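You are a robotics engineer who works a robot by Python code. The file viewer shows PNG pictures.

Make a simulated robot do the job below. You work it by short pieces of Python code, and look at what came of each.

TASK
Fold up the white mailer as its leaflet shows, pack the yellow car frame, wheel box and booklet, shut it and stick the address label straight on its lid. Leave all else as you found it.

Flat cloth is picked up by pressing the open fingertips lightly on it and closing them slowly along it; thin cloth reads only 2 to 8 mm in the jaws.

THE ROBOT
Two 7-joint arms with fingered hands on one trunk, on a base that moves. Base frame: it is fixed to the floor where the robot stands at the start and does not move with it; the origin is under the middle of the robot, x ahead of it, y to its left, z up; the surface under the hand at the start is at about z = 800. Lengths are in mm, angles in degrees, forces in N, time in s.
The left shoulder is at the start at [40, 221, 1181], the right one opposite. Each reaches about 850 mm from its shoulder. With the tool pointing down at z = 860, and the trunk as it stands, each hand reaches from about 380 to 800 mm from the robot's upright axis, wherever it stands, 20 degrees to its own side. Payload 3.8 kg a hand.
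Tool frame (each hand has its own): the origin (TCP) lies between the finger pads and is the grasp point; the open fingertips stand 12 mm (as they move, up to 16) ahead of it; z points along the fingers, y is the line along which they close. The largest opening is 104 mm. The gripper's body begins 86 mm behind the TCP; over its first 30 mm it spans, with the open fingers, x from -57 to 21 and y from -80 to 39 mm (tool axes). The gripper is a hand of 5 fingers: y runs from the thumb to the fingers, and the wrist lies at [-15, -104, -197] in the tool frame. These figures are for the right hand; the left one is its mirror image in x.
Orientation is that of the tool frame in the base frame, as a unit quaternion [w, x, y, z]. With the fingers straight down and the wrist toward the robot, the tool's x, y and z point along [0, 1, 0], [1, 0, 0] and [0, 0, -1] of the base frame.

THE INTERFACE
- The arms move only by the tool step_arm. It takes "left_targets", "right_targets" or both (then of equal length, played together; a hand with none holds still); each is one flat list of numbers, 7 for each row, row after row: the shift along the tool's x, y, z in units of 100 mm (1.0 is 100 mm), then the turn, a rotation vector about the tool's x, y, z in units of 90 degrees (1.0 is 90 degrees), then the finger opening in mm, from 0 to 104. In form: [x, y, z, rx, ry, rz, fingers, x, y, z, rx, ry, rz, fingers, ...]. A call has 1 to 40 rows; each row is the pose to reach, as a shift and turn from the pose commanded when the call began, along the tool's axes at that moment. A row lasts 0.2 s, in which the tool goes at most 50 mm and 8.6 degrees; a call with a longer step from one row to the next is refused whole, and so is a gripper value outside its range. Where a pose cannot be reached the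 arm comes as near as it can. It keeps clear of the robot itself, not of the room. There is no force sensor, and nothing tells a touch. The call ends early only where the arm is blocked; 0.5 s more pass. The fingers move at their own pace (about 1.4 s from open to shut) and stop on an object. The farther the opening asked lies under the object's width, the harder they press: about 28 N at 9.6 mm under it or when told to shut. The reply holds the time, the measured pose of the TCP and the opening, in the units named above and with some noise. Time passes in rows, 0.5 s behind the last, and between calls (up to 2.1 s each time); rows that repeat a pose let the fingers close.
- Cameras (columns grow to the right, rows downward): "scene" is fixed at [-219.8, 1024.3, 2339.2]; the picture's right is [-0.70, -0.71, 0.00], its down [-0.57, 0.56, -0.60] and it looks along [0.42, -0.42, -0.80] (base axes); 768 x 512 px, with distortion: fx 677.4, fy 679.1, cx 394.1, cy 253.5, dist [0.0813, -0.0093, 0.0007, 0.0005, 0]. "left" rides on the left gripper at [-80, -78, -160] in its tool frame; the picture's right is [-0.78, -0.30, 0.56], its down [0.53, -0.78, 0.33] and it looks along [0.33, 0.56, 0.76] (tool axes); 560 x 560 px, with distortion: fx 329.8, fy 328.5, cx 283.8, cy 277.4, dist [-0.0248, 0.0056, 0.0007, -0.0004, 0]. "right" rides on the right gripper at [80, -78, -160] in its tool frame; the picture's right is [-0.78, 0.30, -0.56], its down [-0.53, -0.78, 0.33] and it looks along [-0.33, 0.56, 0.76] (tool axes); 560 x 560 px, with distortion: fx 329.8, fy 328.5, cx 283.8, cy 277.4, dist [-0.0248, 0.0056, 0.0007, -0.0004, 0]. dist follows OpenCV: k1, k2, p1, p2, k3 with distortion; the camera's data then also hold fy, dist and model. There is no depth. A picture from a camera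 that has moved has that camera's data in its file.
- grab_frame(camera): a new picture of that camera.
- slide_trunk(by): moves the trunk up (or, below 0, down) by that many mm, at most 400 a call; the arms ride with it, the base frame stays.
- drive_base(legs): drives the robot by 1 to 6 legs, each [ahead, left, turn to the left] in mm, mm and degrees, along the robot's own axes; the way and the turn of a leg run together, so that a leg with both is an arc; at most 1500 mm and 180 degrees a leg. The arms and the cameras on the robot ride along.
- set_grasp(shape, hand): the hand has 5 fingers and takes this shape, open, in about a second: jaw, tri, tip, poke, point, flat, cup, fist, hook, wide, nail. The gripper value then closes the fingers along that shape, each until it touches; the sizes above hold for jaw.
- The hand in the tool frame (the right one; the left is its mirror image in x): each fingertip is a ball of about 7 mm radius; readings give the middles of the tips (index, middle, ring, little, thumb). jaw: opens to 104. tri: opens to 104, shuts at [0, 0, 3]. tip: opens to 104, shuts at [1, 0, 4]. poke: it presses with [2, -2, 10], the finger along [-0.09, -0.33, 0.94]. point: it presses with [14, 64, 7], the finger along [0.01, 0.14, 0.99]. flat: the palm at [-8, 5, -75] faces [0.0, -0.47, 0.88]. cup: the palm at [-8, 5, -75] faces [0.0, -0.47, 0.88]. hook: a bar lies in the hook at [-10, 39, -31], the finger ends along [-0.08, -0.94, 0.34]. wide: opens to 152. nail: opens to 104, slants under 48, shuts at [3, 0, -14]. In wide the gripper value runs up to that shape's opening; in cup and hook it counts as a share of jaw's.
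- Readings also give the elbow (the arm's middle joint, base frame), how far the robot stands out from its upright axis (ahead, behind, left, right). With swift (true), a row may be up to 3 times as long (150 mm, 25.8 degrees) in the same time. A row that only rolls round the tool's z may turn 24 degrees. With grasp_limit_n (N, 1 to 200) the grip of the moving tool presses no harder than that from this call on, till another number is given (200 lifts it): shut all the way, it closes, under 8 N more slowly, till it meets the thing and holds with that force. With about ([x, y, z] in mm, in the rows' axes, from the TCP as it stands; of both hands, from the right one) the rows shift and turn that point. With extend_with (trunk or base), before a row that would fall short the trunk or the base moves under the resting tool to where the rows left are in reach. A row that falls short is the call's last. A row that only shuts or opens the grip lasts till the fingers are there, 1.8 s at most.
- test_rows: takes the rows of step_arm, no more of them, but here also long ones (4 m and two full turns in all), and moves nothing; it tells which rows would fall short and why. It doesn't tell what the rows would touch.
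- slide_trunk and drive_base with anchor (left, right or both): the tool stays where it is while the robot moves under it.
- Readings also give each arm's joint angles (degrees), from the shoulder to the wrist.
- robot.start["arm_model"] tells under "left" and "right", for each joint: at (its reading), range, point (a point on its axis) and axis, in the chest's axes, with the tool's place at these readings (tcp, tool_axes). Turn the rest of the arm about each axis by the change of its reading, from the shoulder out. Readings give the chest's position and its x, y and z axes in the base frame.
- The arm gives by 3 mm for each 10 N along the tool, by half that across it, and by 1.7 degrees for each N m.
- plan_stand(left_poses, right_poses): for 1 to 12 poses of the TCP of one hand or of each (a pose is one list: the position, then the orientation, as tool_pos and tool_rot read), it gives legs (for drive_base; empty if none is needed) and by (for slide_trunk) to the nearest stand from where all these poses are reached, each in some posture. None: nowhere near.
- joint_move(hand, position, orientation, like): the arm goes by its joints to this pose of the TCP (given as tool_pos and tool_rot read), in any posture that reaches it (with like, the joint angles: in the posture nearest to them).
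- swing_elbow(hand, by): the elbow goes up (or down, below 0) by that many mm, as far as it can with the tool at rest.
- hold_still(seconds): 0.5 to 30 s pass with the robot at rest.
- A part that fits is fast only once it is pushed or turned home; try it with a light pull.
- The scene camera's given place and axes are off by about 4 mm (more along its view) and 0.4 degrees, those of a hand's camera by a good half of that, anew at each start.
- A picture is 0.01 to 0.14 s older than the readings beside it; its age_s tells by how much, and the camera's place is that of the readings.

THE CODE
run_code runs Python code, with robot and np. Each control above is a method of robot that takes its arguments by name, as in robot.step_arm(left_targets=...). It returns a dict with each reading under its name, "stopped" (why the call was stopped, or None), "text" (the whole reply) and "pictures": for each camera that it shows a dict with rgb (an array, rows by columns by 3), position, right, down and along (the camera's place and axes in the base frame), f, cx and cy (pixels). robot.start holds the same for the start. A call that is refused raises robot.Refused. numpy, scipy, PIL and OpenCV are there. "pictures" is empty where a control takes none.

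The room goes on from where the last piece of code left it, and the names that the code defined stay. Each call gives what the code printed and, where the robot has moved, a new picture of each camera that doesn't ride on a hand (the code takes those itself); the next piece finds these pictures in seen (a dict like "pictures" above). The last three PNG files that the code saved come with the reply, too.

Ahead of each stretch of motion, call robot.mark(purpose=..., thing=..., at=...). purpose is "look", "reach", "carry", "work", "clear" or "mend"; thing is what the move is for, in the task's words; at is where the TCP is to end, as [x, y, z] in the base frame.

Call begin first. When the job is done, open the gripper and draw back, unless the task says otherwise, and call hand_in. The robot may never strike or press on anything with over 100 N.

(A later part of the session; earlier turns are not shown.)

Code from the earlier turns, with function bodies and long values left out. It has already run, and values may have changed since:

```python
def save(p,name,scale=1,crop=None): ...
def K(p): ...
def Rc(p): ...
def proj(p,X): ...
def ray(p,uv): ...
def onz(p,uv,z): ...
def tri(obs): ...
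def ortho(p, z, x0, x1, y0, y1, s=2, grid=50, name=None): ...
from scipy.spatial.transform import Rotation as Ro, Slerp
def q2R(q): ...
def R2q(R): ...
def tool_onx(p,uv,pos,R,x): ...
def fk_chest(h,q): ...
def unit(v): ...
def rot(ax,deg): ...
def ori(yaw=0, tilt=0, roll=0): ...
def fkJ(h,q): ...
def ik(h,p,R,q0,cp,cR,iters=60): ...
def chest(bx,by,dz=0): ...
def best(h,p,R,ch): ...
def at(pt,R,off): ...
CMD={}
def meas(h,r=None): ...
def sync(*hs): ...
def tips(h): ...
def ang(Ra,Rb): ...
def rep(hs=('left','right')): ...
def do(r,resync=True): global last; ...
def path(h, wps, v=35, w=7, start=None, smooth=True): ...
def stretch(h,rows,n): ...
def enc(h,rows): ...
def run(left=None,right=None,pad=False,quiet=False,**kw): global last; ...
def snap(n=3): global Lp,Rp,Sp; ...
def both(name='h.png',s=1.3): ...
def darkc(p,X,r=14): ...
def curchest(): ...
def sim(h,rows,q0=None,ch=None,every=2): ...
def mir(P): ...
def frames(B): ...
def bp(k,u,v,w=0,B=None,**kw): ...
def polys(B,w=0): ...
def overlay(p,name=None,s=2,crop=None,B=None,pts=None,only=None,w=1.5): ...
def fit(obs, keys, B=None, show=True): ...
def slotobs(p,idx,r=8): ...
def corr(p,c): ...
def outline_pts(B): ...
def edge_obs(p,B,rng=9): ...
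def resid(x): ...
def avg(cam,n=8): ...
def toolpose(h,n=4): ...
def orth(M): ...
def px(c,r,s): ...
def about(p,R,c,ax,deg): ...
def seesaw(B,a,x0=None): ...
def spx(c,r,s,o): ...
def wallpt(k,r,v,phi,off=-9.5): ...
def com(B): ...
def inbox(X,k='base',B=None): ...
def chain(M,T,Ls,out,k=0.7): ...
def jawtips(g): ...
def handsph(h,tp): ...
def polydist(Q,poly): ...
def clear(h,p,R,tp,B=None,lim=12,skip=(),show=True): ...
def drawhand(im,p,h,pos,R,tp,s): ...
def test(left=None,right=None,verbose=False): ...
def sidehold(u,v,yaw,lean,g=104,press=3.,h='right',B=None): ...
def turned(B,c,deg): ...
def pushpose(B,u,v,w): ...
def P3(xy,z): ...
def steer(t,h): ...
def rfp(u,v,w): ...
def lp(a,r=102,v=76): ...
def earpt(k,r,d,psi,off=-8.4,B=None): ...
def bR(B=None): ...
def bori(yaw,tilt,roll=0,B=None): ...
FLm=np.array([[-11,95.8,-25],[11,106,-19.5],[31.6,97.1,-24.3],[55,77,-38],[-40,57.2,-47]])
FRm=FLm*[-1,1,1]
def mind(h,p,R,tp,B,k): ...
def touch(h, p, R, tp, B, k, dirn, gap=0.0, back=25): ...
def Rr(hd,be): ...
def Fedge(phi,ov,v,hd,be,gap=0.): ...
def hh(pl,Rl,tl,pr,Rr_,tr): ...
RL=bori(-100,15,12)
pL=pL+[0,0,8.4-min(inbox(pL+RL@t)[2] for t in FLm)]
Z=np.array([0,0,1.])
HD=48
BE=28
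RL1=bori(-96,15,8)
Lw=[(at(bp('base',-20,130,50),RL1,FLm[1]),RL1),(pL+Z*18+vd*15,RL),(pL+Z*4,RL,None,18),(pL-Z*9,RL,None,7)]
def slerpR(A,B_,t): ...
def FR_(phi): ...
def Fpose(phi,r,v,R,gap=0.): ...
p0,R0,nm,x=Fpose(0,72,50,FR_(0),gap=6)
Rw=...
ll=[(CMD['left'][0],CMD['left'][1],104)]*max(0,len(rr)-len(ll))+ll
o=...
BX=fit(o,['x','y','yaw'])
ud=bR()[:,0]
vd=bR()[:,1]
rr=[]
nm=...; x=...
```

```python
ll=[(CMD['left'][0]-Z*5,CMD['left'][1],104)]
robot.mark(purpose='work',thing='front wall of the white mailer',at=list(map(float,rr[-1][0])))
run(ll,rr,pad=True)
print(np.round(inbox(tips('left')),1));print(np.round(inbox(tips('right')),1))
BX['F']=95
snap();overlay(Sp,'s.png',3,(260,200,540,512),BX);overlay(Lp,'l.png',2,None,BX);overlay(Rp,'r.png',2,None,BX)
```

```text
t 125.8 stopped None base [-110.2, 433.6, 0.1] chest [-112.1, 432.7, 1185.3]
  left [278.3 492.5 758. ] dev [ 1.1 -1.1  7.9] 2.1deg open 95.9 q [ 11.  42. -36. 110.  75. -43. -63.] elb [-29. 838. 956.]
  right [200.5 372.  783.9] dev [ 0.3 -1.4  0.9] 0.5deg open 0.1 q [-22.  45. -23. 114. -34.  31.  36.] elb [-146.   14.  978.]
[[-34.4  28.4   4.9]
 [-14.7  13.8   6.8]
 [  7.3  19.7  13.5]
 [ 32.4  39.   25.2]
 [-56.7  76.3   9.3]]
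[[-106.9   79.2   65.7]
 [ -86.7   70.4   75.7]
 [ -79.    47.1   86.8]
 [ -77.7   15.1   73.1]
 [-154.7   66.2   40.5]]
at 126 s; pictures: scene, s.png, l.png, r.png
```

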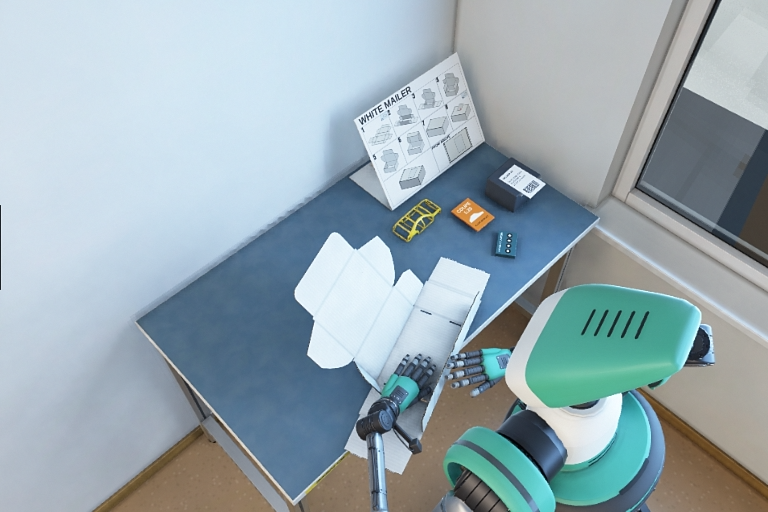

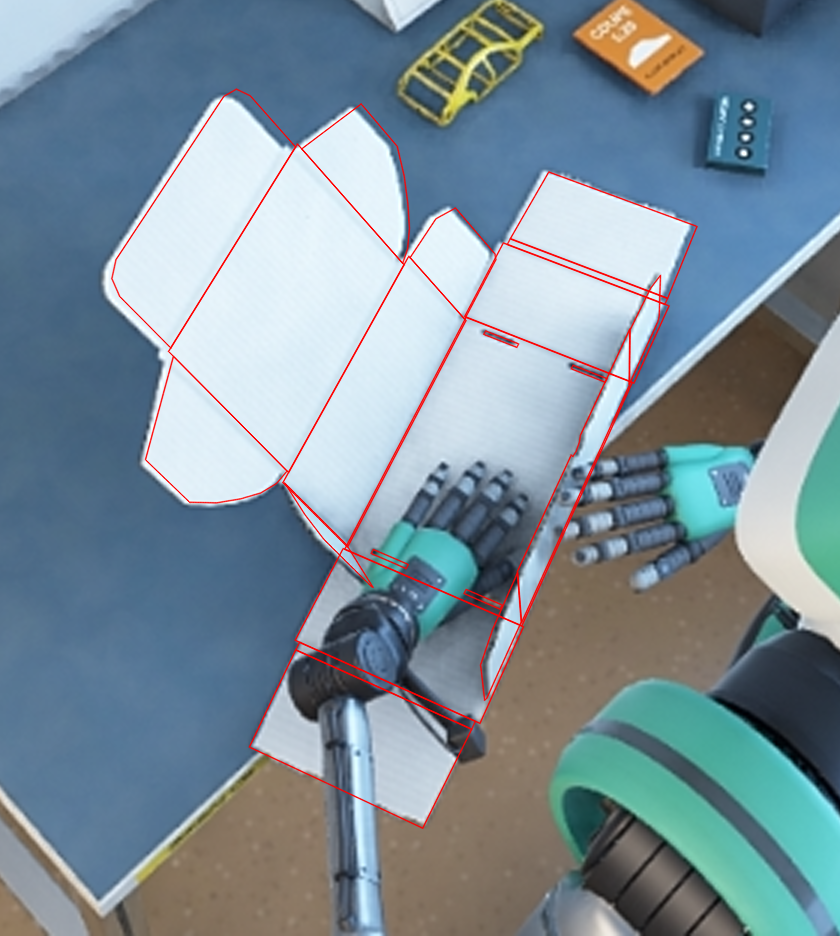

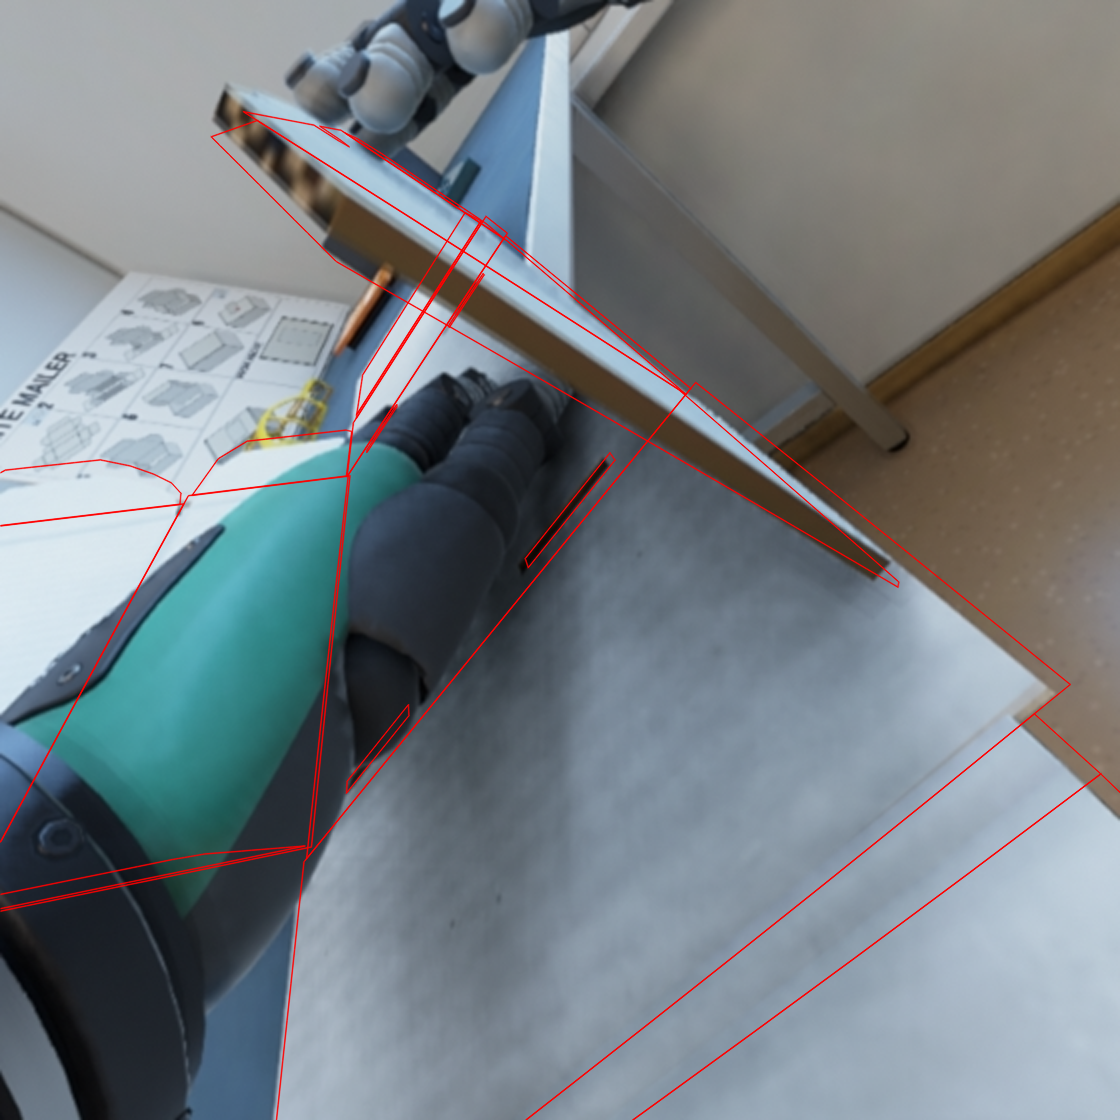

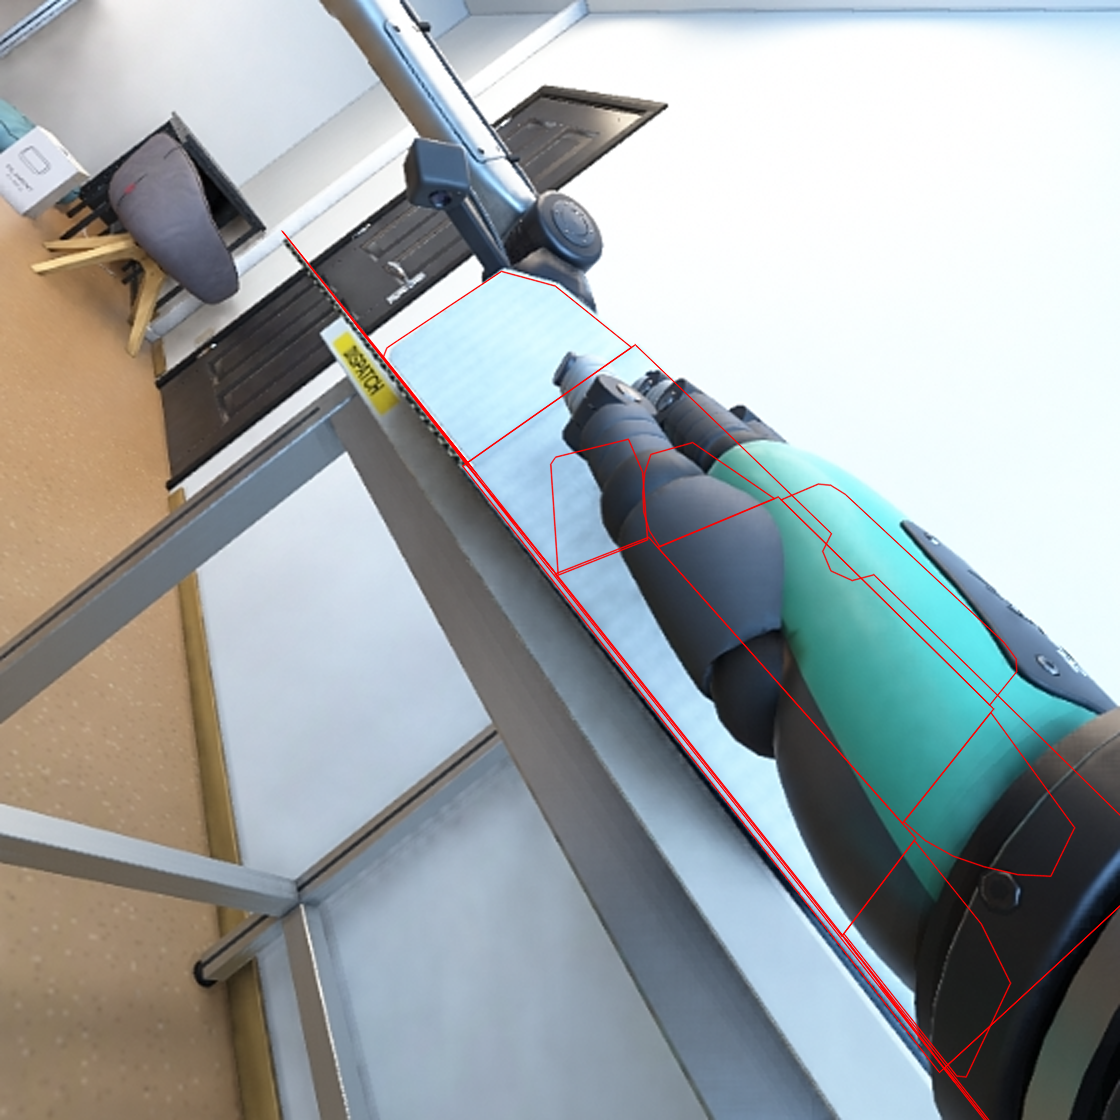

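```python
BX['x']+=2;BX['y']+=.7
for F in (110,115,120,125,130): print(F,clear('left',*meas('left'),FRm,{**BX,'F':F},show=False,skip=('base','table','oL','sL','iL')))
def Fedge(phi,ov,v,hd,be,gap=0.):
    R=Rr(hd,be);be-=6;B={**BX,'F':phi};a=bR()@[np.cos(np.radians(be)),0,np.sin(np.radians(be))];n=bR()@[np.sin(np.radians(be)),0,-np.cos(np.radians(be))]
    p=at(wallpt('F',88,v,phi,0)+a*ov-n*8,R,FRm[2]); p,nm,x=touch('right',p,R,FRm,B,'F',n,gap); return p,R,nm,x
rr=[Fpose(106,77,50,FR_(106))[:2]+(104,)]
for phi,ov,be in ((114,-2,28),(119,10,28),(122,21,27),(124,29,26),(125,33,26)):
    p,R,nm,x=Fedge(phi,ov,50,45,be);rr.append((p,R,104));print(phi,nm,x.round(),hh(*meas('left'),FRm,p,R,FRm),[inbox(p+R@t).round().tolist() for t in FRm])
test(right=rr)
```

```text
110 {'F': ('thumb3', 7), 'eBL': ('palm', 0)}
115 {'F': ('thumb3', 6), 'eFL': ('thumb2', 11), 'eBL': ('palm', 0)}
120 {'F': ('thumb3', 4), 'eFL': ('thenar', 8), 'eBL': ('palm', 0)}
125 {'F': ('thumb3', 2), 'eFL': ('thenar', 5), 'eBL': ('palm', 0)}
130 {'F': ('thumb3', 1), 'eFL': ('thenar', 1), 'eBL': ('palm', 0)}
114 ring3 [-49.  50.  87.] (41, 'index1', 'middle3') [[-76.0, 79.0, 73.0], [-55.0, 72.0, 84.0], [-49.0, 50.0, 87.0], [-50.0, 16.0, 89.0], [-123.0, 68.0, 49.0]]
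119 middle3 [-37.  72.  85.] (34, 'index1', 'index3') [[-58.0, 79.0, 74.0], [-37.0, 72.0, 85.0], [-31.0, 50.0, 89.0], [-33.0, 16.0, 91.0], [-105.0, 68.0, 51.0]]
122 middle2 [-36.  59.  84.] (30, 'index1', 'index3') [[-44.0, 79.0, 76.0], [-23.0, 72.0, 87.0], [-16.0, 50.0, 91.0], [-18.0, 16.0, 93.0], [-91.0, 68.0, 54.0]]
124 index3 [-35.  79.  80.] (31, 'index1', 'index3') [[-35.0, 79.0, 80.0], [-14.0, 72.0, 90.0], [-7.0, 50.0, 94.0], [-9.0, 16.0, 96.0], [-82.0, 68.0, 58.0]]
125 index3 [-30.  79.  80.] (31, 'index1', 'index3') [[-30.0, 79.0, 80.0], [-9.0, 72.0, 91.0], [-2.0, 50.0, 94.0], [-4.0, 16.0, 96.0], [-77.0, 68.0, 59.0]]
right 6 rows: every row is in reach
at 126 s; pictures: scene
```

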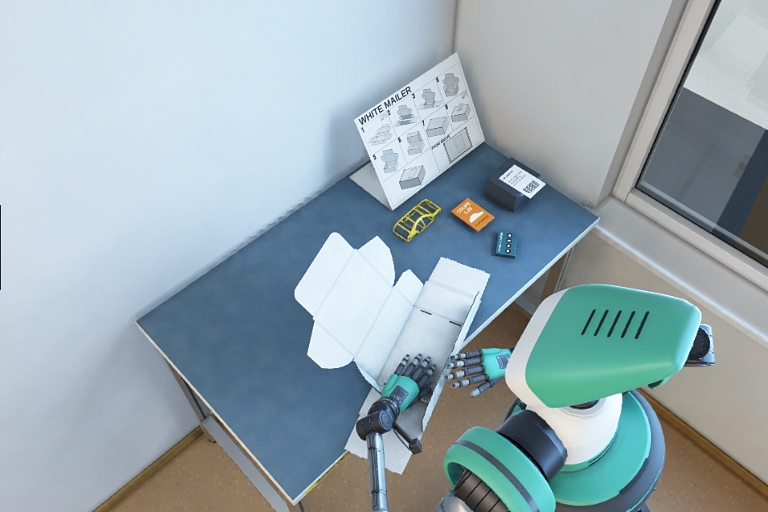

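```python
rr=[(p-Z*d,R,g) for (p,R,g),d in zip(rr,(0,3,5,5,5,5))]
robot.mark(purpose='work',thing='front wall of the white mailer',at=list(map(float,rr[-1][0])))
run(right=rr)
print(np.round(inbox(tips('left')),1));print(np.round(inbox(tips('right')),1))
BX['F']=124
snap();overlay(Sp,'s.png',3,(260,200,540,512),BX);overlay(Lp,'l.png',2,None,BX);overlay(Rp,'r.png',2,None,BX)
```

```text
t 127.6 stopped None base [-110.2, 433.6, 0.1] chest [-112.1, 432.8, 1185.3]
  left [278.6 492.5 758.3] dev [ 1.4 -1.1  8.2] 2.2deg open 0.0 q [ 11.  42. -36. 110.  75. -43. -63.] elb [-29. 838. 956.]
  right [273.3 394.3 796.5] dev [ 0.5 -2.2 -0.8] 1.0deg open 0.1 q [ -2.  45. -34. 109. -38.  24.  46.] elb [-76.  18. 962.]
[[-36.6  28.7   5.4]
 [-15.7  14.1   5.9]
 [  5.   19.9  14.3]
 [ 30.1  39.3  26. ]
 [-58.4  77.6   9.2]]
[[-32.7  78.9  75.1]
 [ -9.4  69.3  84.8]
 [ -2.7  47.6  89.1]
 [ -4.4  14.1  89.5]
 [-80.1  64.4  51.3]]
at 128 s; pictures: scene, s.png, l.png, r.png
```

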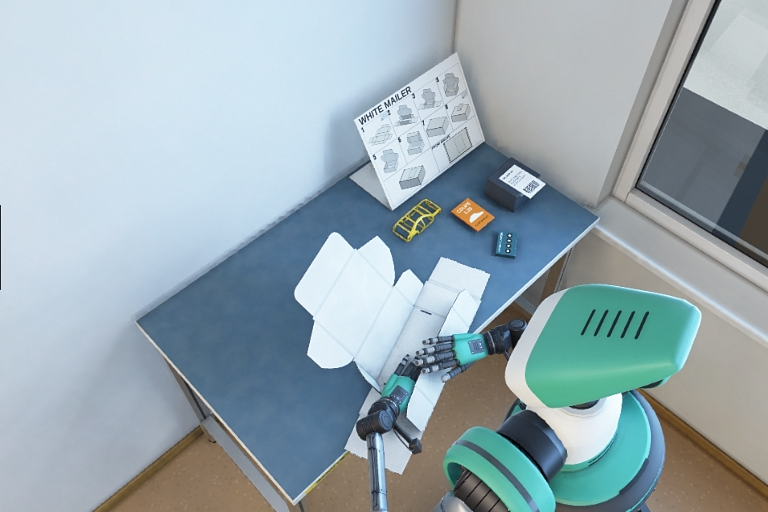

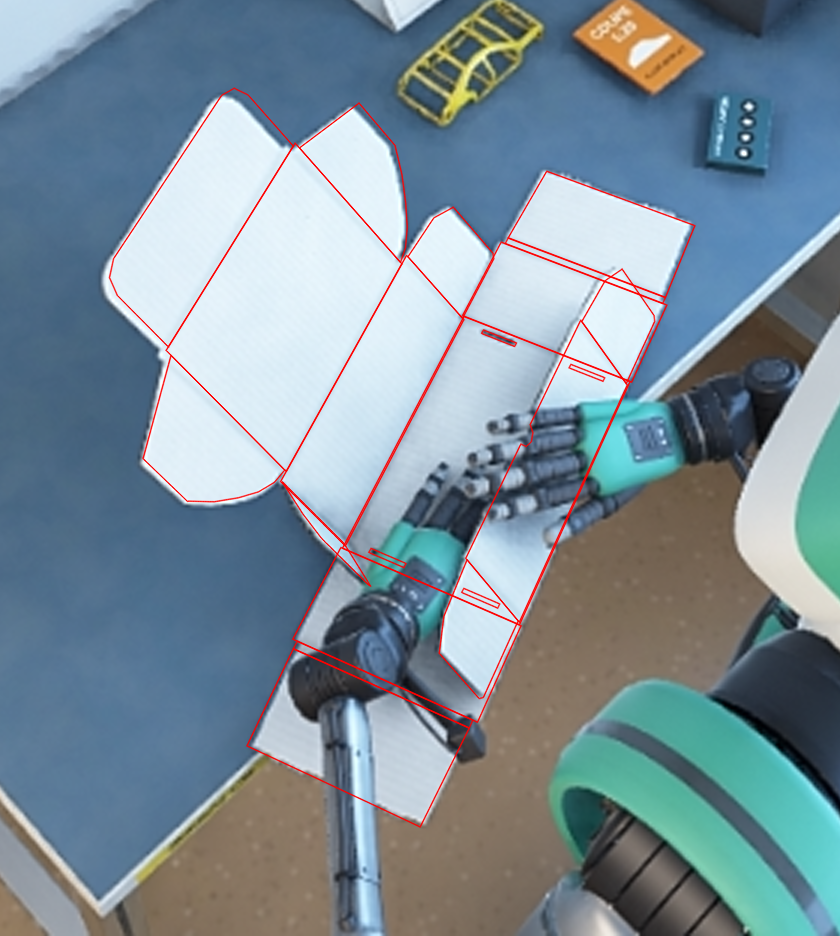

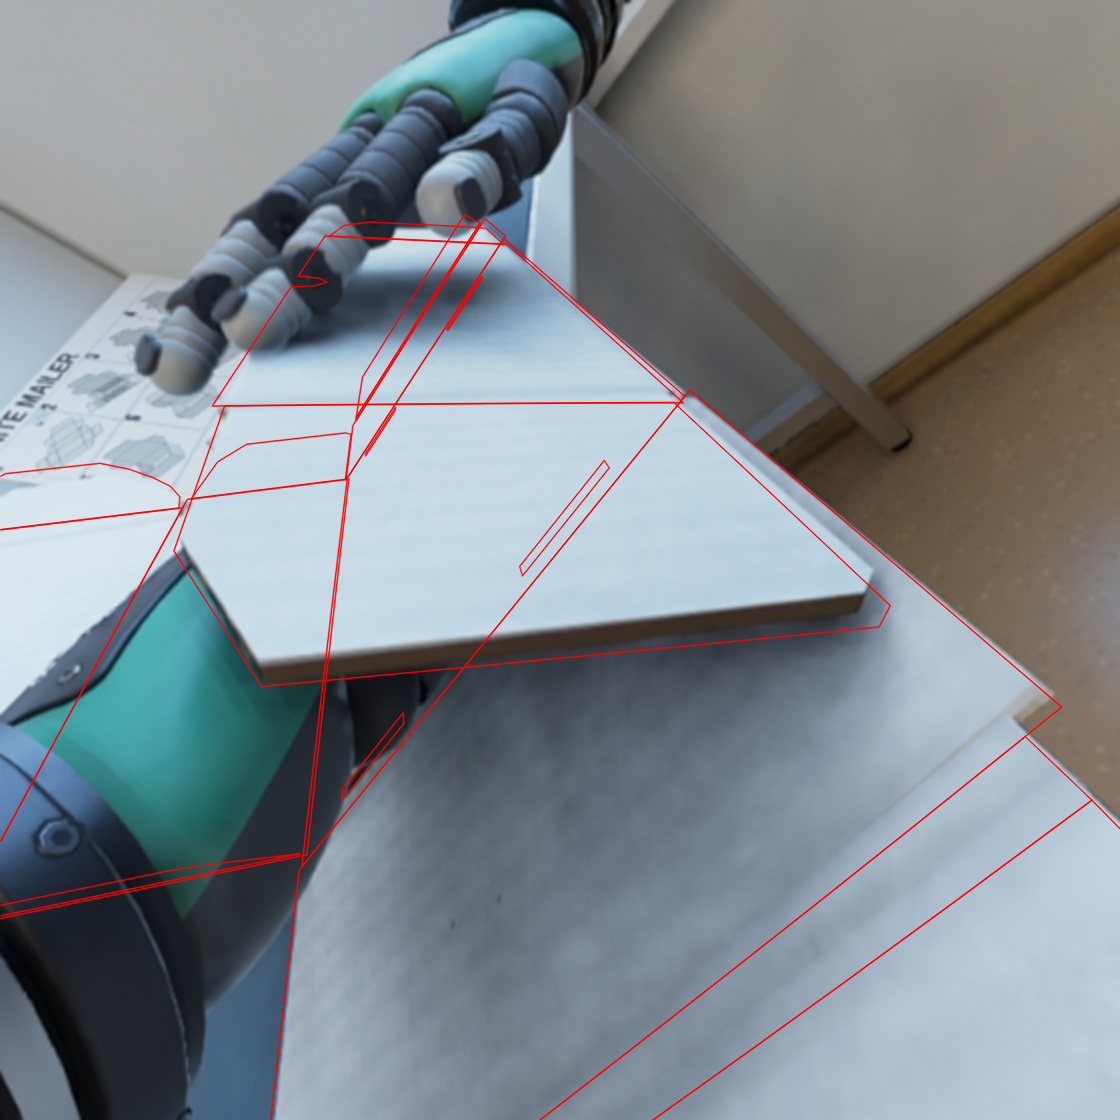

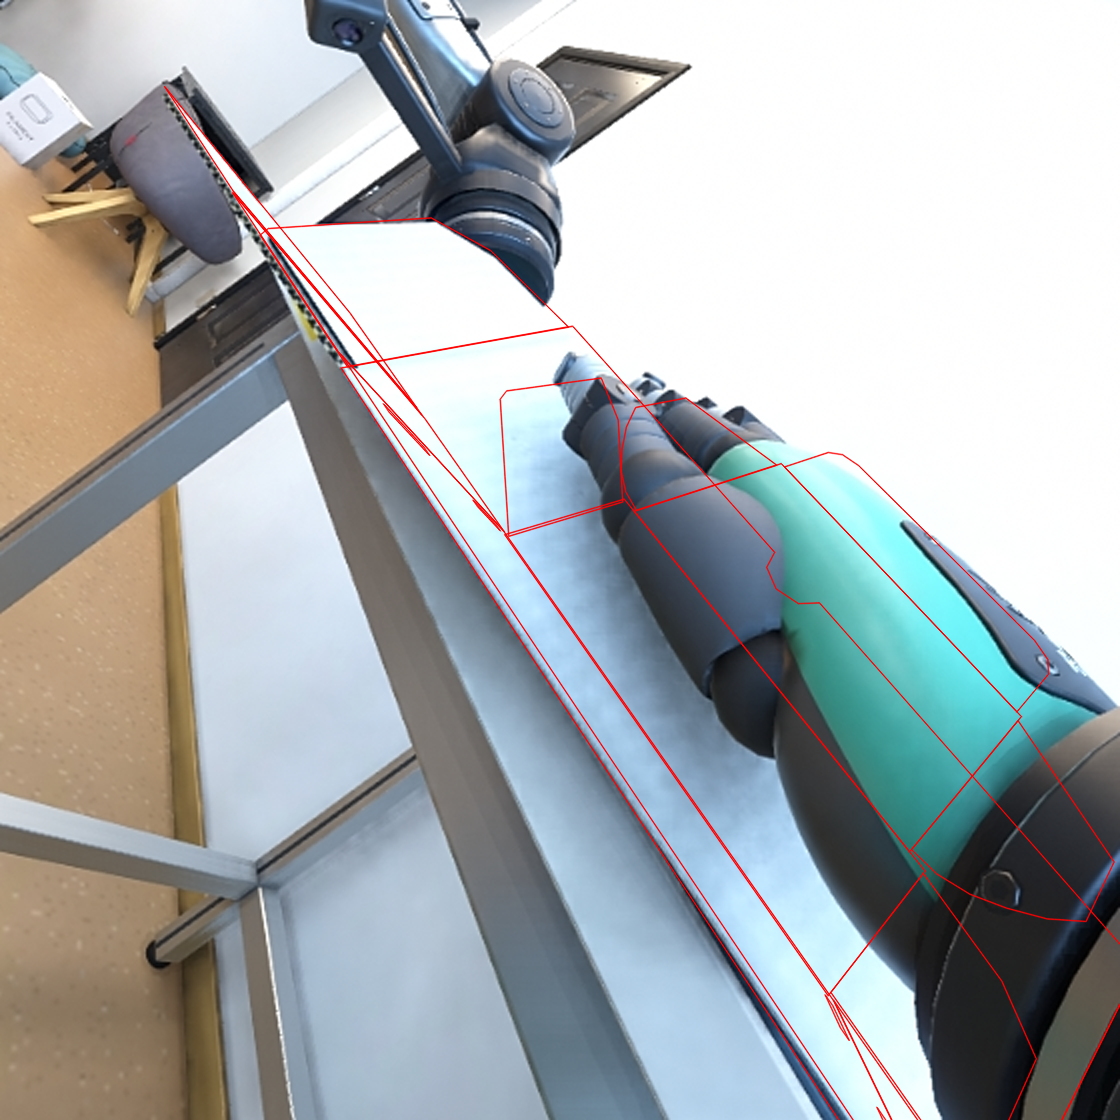

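```python
def Fedge2(phi,ov,v,R,be,gap=0.):
    B={**BX,'F':phi};a=bR()@[np.cos(np.radians(be)),0,np.sin(np.radians(be))];n=bR()@[np.sin(np.radians(be)),0,-np.cos(np.radians(be))]
    p=at(wallpt('F',88,v,phi,0)+a*ov-n*8,R,FRm[2]); p,nm,x=touch('right',p,R,FRm,B,'F',n,gap); return p,R,nm,x
def RrX(be,rl): return bR()@rot([1,0,0],rl)@rot([0,1,0],-be)@ori(45,28)
RS=[]
for phi,ov,be,rl in ((124,31,19,4),(124,30,15,5),(134,28,10,4),(146,24,4,3),(158,18,0,2),(168,12,-3,1),(174,8,-4,0)):
    p,R,nm,x=Fedge2(phi,ov,47,RrX(be,rl),be-6);RS.append((p,R,104));print(phi,nm,x.round(),hh(*meas('left'),FRm,p,R,FRm),[inbox(p+R@t).round().tolist() for t in FRm],clear('right',p,R,FRm,{**BX,'F':phi},show=False,lim=8))
pl,Rl=CMD['left']
ll=[]
for dv,du,dw in ((0,0,9),(2,1,17),(20,2,19),(50,3,20),(85,2,21),(120,0,24),(155,0,30),(185,0,40),(205,0,48)):
    p=pl+vd*dv+ud*du+Z*dw;ll.append((p,Rl,104));print(dv,clear('left',p,Rl,FRm,{**BX,'F':123},show=False,lim=10),hh(p,Rl,FRm,*RS[1][:2],FRm))
test(ll,RS)
```

```text
124 index3 [-32.  77.  81.] (32, 'index1', 'index3') [[-32.0, 77.0, 81.0], [-9.0, 69.0, 88.0], [-2.0, 47.0, 89.0], [-4.0, 13.0, 89.0], [-81.0, 67.0, 65.0]] {'F': ('index3', 0)}
124 index3 [-32.  77.  81.] (32, 'index1', 'index3') [[-32.0, 77.0, 81.0], [-9.0, 69.0, 87.0], [-2.0, 47.0, 87.0], [-3.0, 13.0, 86.0], [-83.0, 67.0, 68.0]] {'F': ('index3', 0)}
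134 index3 [-22.  76.  71.] (20, 'ring1', 'middle3') [[-22.0, 76.0, 71.0], [2.0, 69.0, 75.0], [9.0, 47.0, 74.0], [8.0, 13.0, 75.0], [-73.0, 66.0, 63.0]] {'F': ('index3', 0)}
146 middle2 [-7. 51. 59.] (2, 'ring1', 'middle3') [[-13.0, 76.0, 56.0], [10.0, 69.0, 57.0], [18.0, 47.0, 57.0], [17.0, 13.0, 58.0], [-65.0, 65.0, 53.0]] {'F': ('middle2', 0)}
158 middle2 [ 0. 55. 42.] (-13, 'ring1', 'middle3') [[-10.0, 76.0, 40.0], [13.0, 69.0, 40.0], [21.0, 47.0, 39.0], [20.0, 13.0, 41.0], [-62.0, 65.0, 41.0]] {'F': ('middle2', 0)}
168 middle3 [ 8. 64. 27.] (-13, 'middle1', 'index3') [[-11.0, 76.0, 27.0], [12.0, 69.0, 26.0], [20.0, 47.0, 25.0], [19.0, 13.0, 27.0], [-63.0, 65.0, 31.0]] {'F': ('middle3', 0)}
174 middle3 [10. 69. 17.] (-13, 'middle2', 'middle2') [[-14.0, 76.0, 19.0], [10.0, 69.0, 17.0], [17.0, 47.0, 17.0], [17.0, 13.0, 20.0], [-65.0, 65.0, 24.0]] {'F': ('middle3', 0)}
0 {'base': ('index3', -5), 'F': ('thumb3', 2), 'eFL': ('thenar', 4), 'eBL': ('palm', 4), 'oL': ('thumb2', 3), 'table': ('index3', -2)} (33, 'index1', 'index3')
2 {'base': ('index3', 3), 'F': ('thumb3', -1), 'eFL': ('thenar', 0), 'eBL': ('palm', 8), 'table': ('index3', 6)} (25, 'index1', 'index3')
20 {'base': ('index3', 5), 'F': ('thumb3', -1), 'eFL': ('thumb2', 0), 'eBL': ('palm', 7), 'oL': ('thumb2', 9), 'table': ('index3', 8)} (26, 'index1', 'index3')
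50 {'base': ('index3', 6), 'F': ('thumb3', 0), 'eFL': ('thumb3', -1), 'eBL': ('little1', 5), 'oL': ('thumb2', 8)} (38, 'index2', 'index3')
85 {'base': ('index3', 7), 'eFL': ('thumb3', -3), 'eBL': ('little1', 6), 'oL': ('thumb2', 9)} (55, 'middle3', 'index3')
120 {'eFL': ('thumb3', -6), 'eBL': ('little3', 1), 'oL': ('index3', 10)} (70, 'middle3', 'index3')
155 {'eFL': ('index2', 5)} (94, 'middle3', 'index3')
185 {} (116, 'middle3', 'index3')
205 {} (133, 'middle3', 'index3')
left 9 rows: every row is in reach
right 7 rows: every row is in reach
at 128 s; pictures: scene
```

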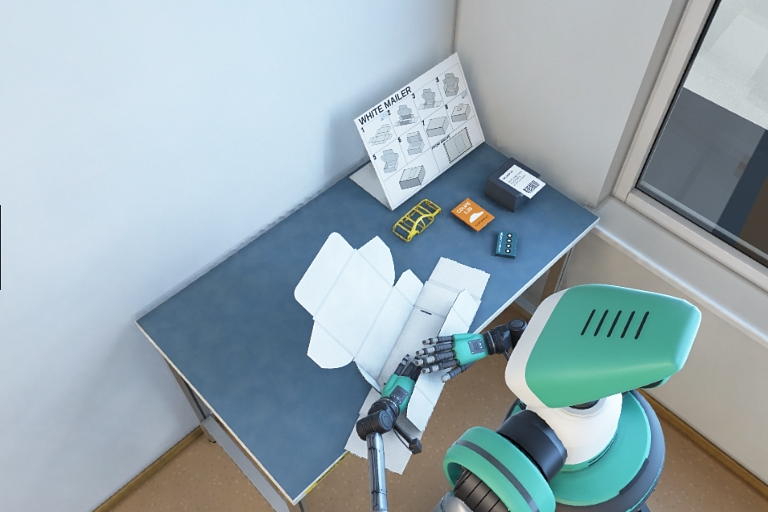

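```python
RS=[]
for phi,ov,be,rl in ((123,32,20,4),(122,32,16,7),(128,31,13,7),(138,28,9,5),(149,24,4,3),(153,22,2,3)):
    p,R,nm,x=Fedge2(phi,ov,47,RrX(be,rl),be-6);RS.append((p-Z*3,R,104));print(phi,nm,x.round())
ll=[(pl,Rl,104)]*2
for dv,du,dw in ((0,0,8),(3,1,16),(22,2.5,17),(55,3,17),(92,2.5,17),(130,1,18),(165,-3,27),(192,-3,42),(205,-3,50)):
    p=pl+vd*dv+ud*du+Z*dw;ll.append((p,Rl,104));print(dv,clear('left',p,Rl,FRm,{**BX,'F':122},show=False,lim=3))
rr=RS[:2]+[RS[1]]*7+RS[2:]
if test(ll,rr):
    robot.mark(purpose='work',thing='front wall of the white mailer',at=list(map(float,rr[-1][0])))
    run(ll,rr,pad=True)
    print(np.round(inbox(tips('left')),1));print(np.round(inbox(tips('right')),1))
    BX['F']=152
    snap();overlay(Sp,'s.png',3,(260,200,540,512),BX);overlay(Lp,'l.png',2,None,BX);overlay(Rp,'r.png',1.5,None,BX)
```

```text
123 index3 [-32.  77.  82.]
122 middle2 [-35.  44.  84.]
128 middle2 [-28.  44.  79.]
138 index3 [-17.  76.  67.]
149 middle2 [-5. 51. 55.]
153 middle2 [ 1. 55. 49.]
0 {'base': ('index3', -6), 'eBL': ('palm', 3), 'oL': ('thumb2', 2), 'table': ('index3', -3)}
3 {'base': ('index3', 2), 'F': ('thumb3', 0), 'eFL': ('thenar', 2)}
22 {'base': ('index3', 3), 'F': ('thumb3', 0), 'eFL': ('thumb2', 1)}
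55 {'base': ('index3', 3), 'eFL': ('thumb3', 1), 'eBL': ('little1', 2)}
92 {'base': ('index3', 3), 'eFL': ('thumb3', 0)}
130 {'eBL': ('little3', 2)}
165 {}
192 {}
205 {}
left 11 rows: every row is in reach
right 13 rows: every row is in reach
t 131.1 stopped None base [-110.2, 433.6, 0.1] chest [-112.2, 433.5, 1186.0]
  left [202.6 685.6 800.1] dev [ 0.2  1.1 -0. ] 0.1deg open 0.0 q [-44.  70.  17. 120. 118. -42. -98.] elb [-125.  933. 1103.]
  right [264.9 390.2 786. ] dev [ 2.8 -3.  12. ] 2.3deg open 0.1 q [ 30.  60. -68. 113. -42.   9.  84.] elb [  12.  -28. 1032.]
[[-40.9 233.2  43.3]
 [-21.6 217.8  45.9]
 [  0.8 225.2  52.8]
 [ 25.7 244.1  65.5]
 [-63.7 283.3  48.6]]
[[-11.   74.5  60.8]
 [ 12.5  67.2  58. ]
 [ 21.   44.2  58.2]
 [ 19.   12.1  59. ]
 [-64.9  61.5  53.2]]
at 132 s; pictures: scene, s.png, l.png, r.png
```

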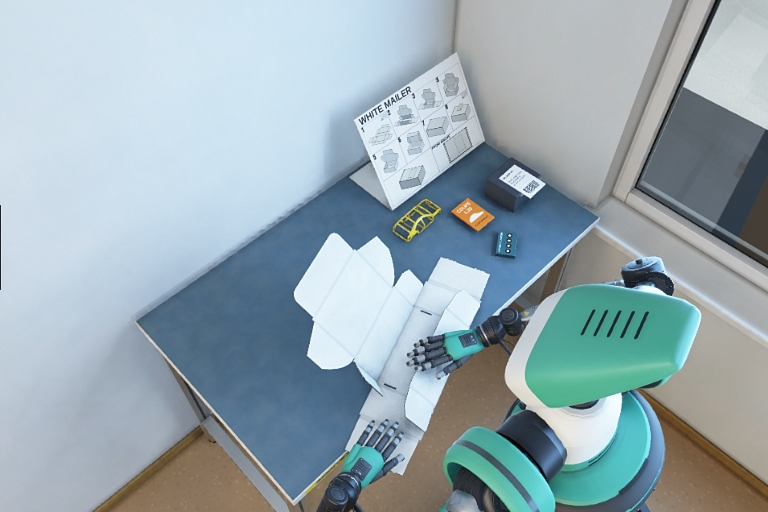

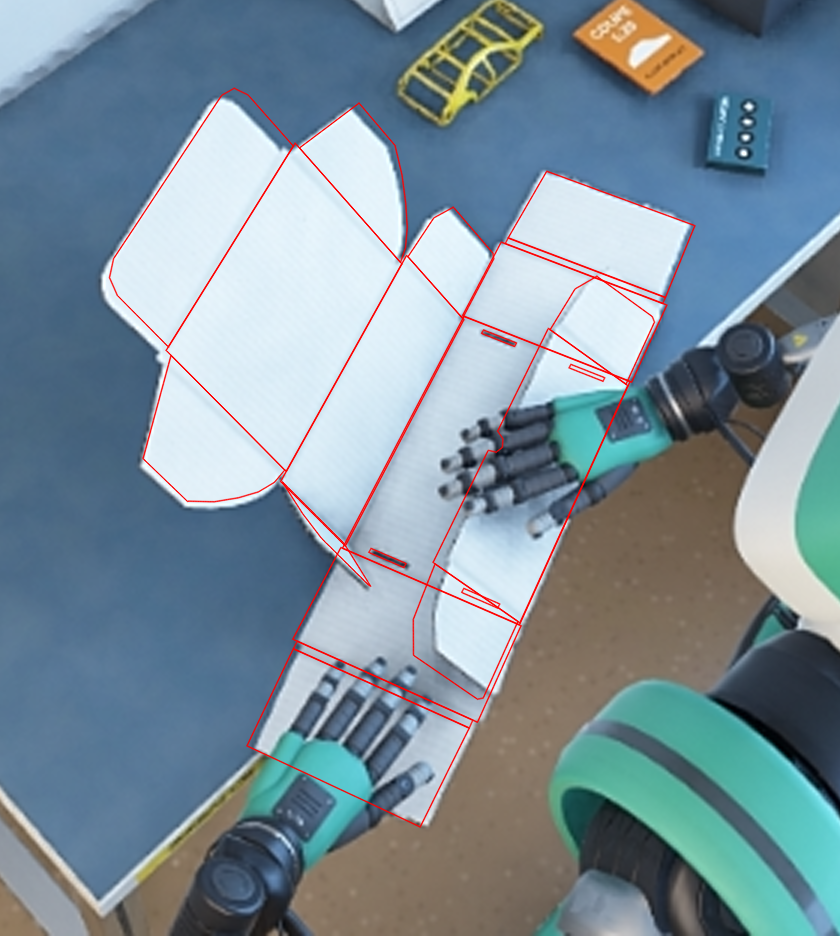

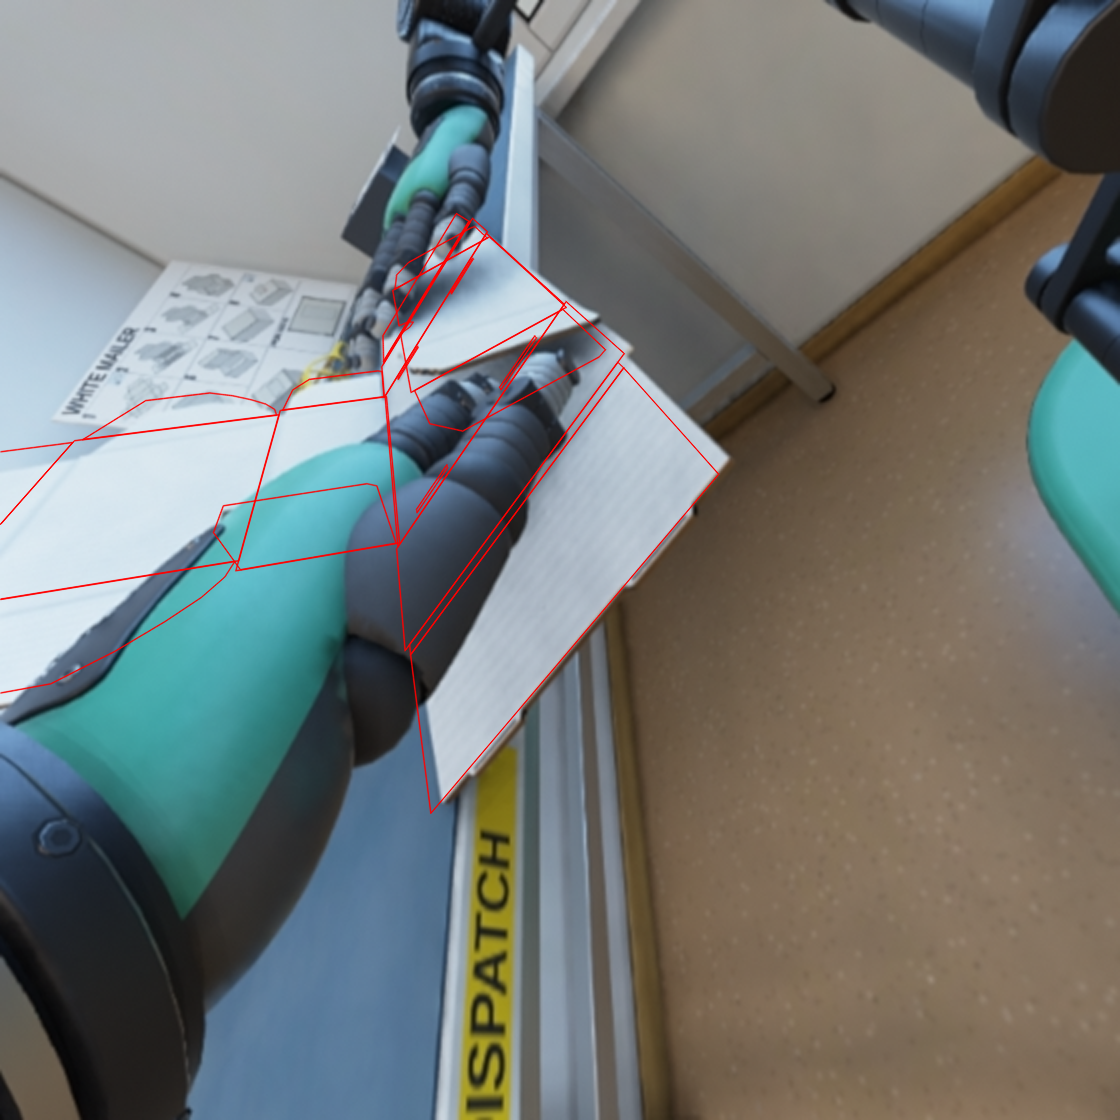

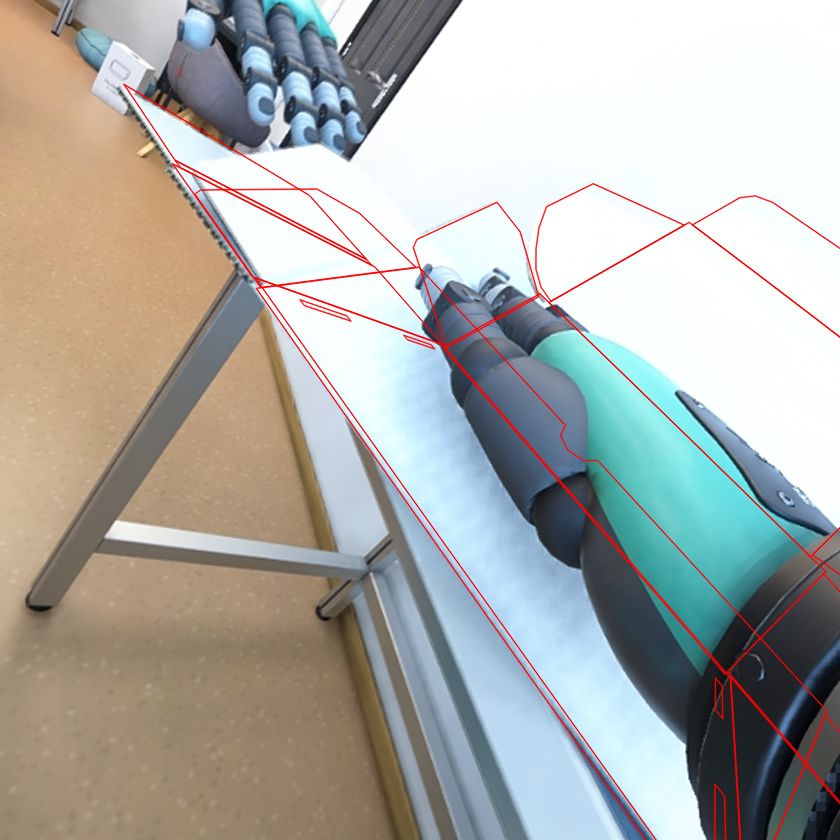

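```python
save(Lp,'l.png',5,(170,100,340,230));save(Sp,'s.png',7,(380,270,510,440));save(Rp,'r.png',4,(80,40,380,260))
print(clear('right',*meas('right'),FRm,{**BX,'F':142},show=False))
```

```text
{'F': ('index3', -5)}
at 132 s; pictures: l.png, s.png, r.png
```

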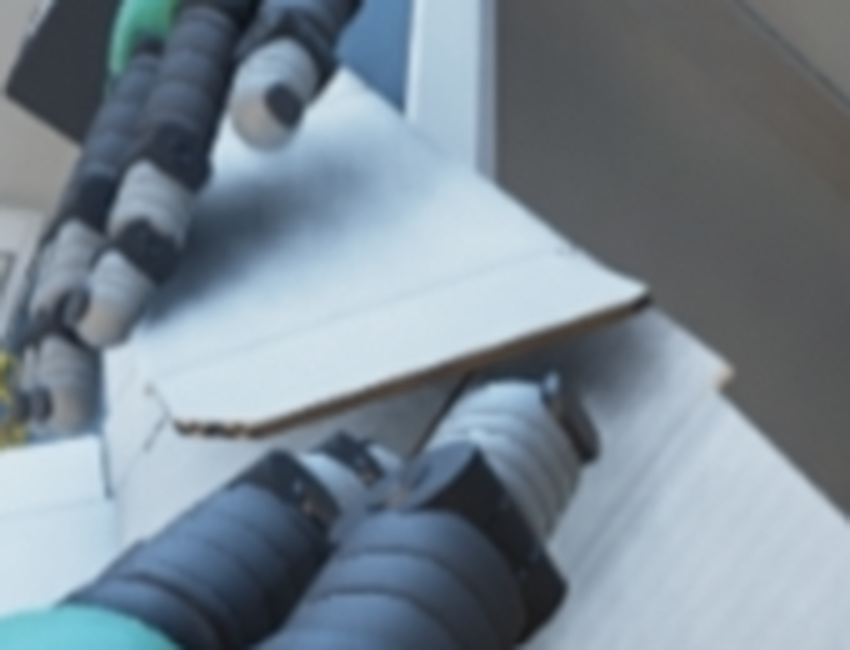

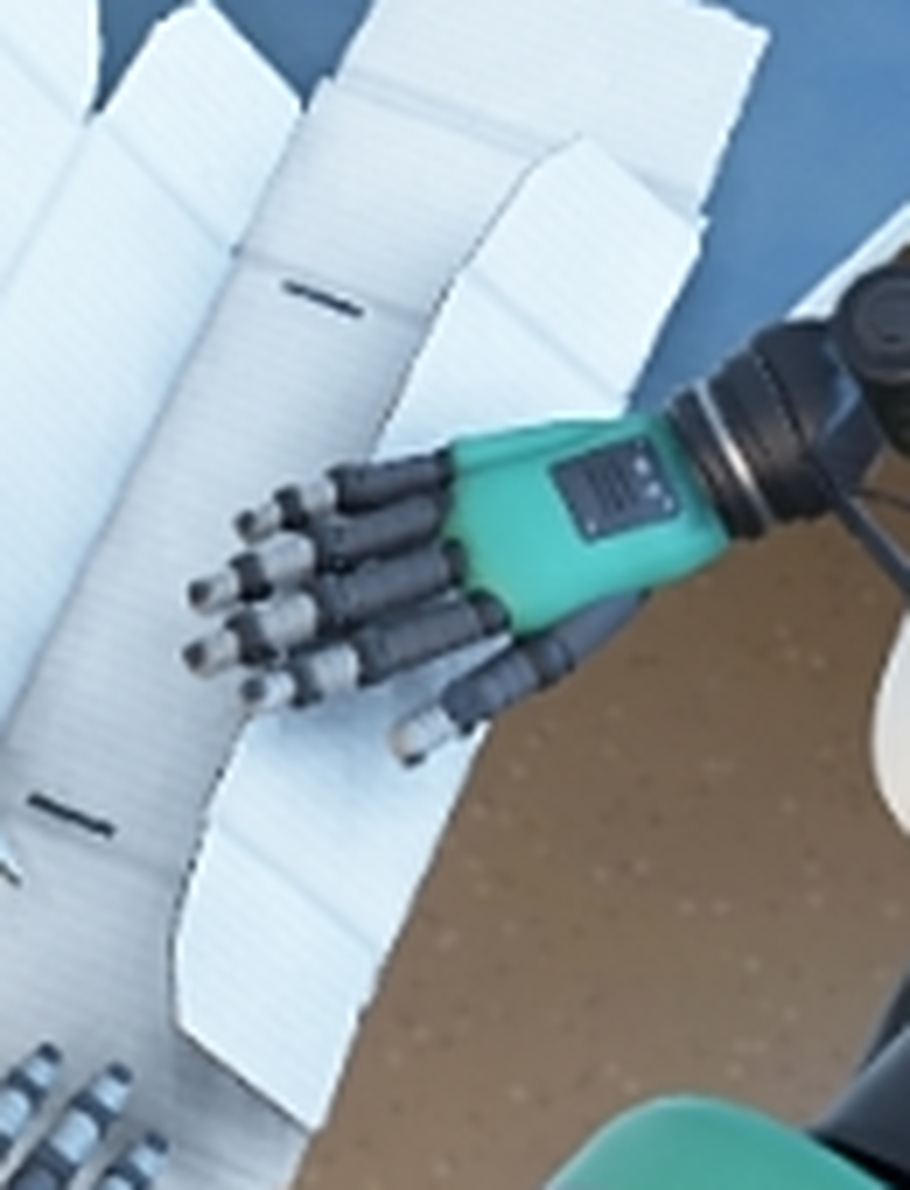

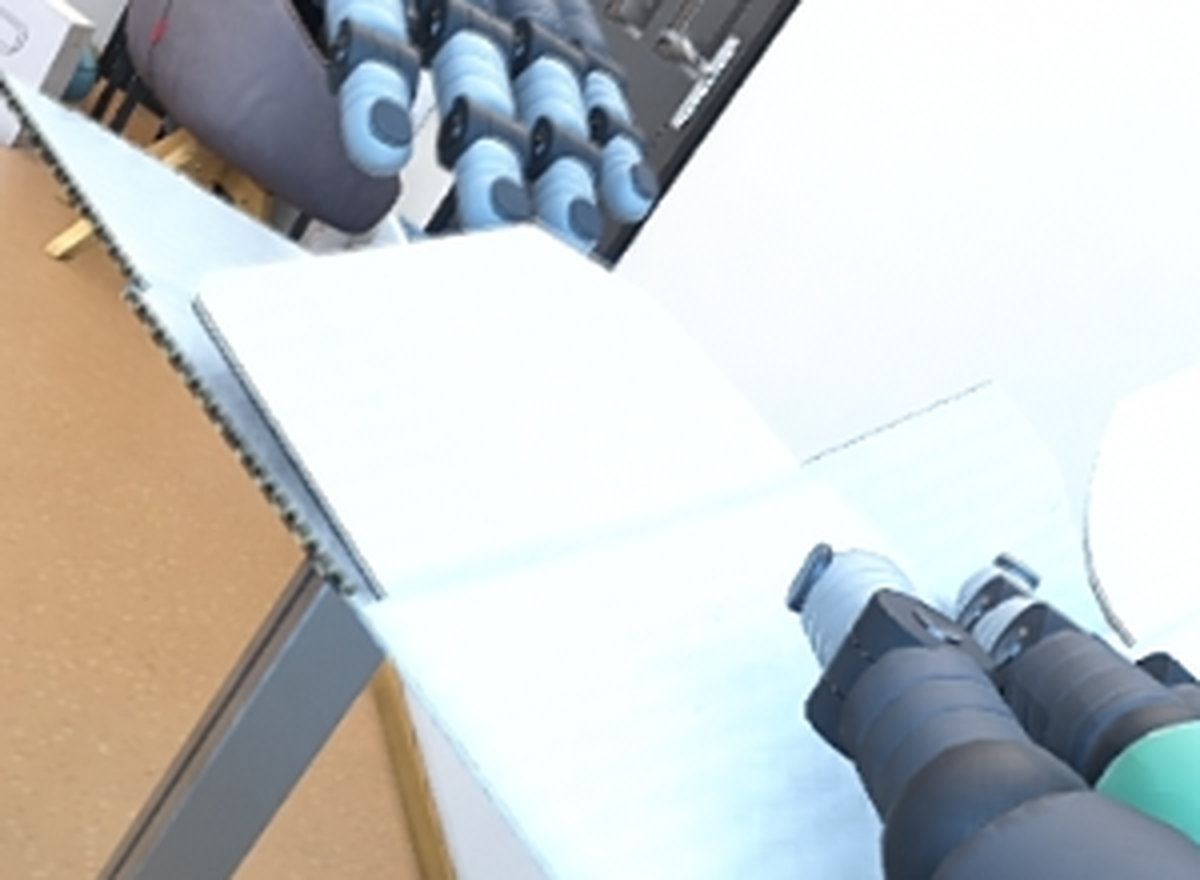

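```python
o=[(Lp,'eFL',(-148.5,195.5,-1.3),spx(255,425,5,(170,100))),(Lp,'eFL',(-161.5,171,-1.3),spx(178,420,5,(170,100))),(Lp,'eFL',(-81.5,192,-1.3),spx(645,286,5,(170,100))),
(Rp,'eFL',(-148.5,195.5,-1.3),spx(530,225,4,(80,40))),(Rp,'F',(-167.5,121.5,-1.3),spx(803,465,4,(80,40))),(Rp,'eFL',(-81.5,192,-1.3),spx(198,297,4,(80,40))),(Rp,'oL',(-81,212.5,1.3),spx(132,288,4,(80,40))),(Lp,'oL',(-81,212.5,1.3),spx(733,368,5,(170,100))),
(Sp,'eFR',(-148.5,-195.5,-1.3),spx(580,135,7,(380,270))),(Sp,'base',(42,-116.7,1.4),spx(323,300,7,(380,270))),(Sp,'base',(42,116.7,1.4),spx(71,816,7,(380,270)))]
BX=fit(o,['x','y','yaw','F','eFL','eFR','oL'])
overlay(Sp,'s.png',4,(360,260,520,460),BX)
```

```text
{'x': 317.3, 'y': 391.1, 'yaw': 21.2, 'F': 141.7, 'eFL': -7.1, 'eFR': -4.3, 'oL': -1.2} res [-0.4  0.2 -1.5  0.9  1.1  0.4  0.1  0.2  4.7  1.  -4.  -0.6 -1.8 -0.7 -1.3  1.2  0.1  0.2 -0.2 -0.4 -0.5 -0.6]
at 132 s; pictures: s.png
```

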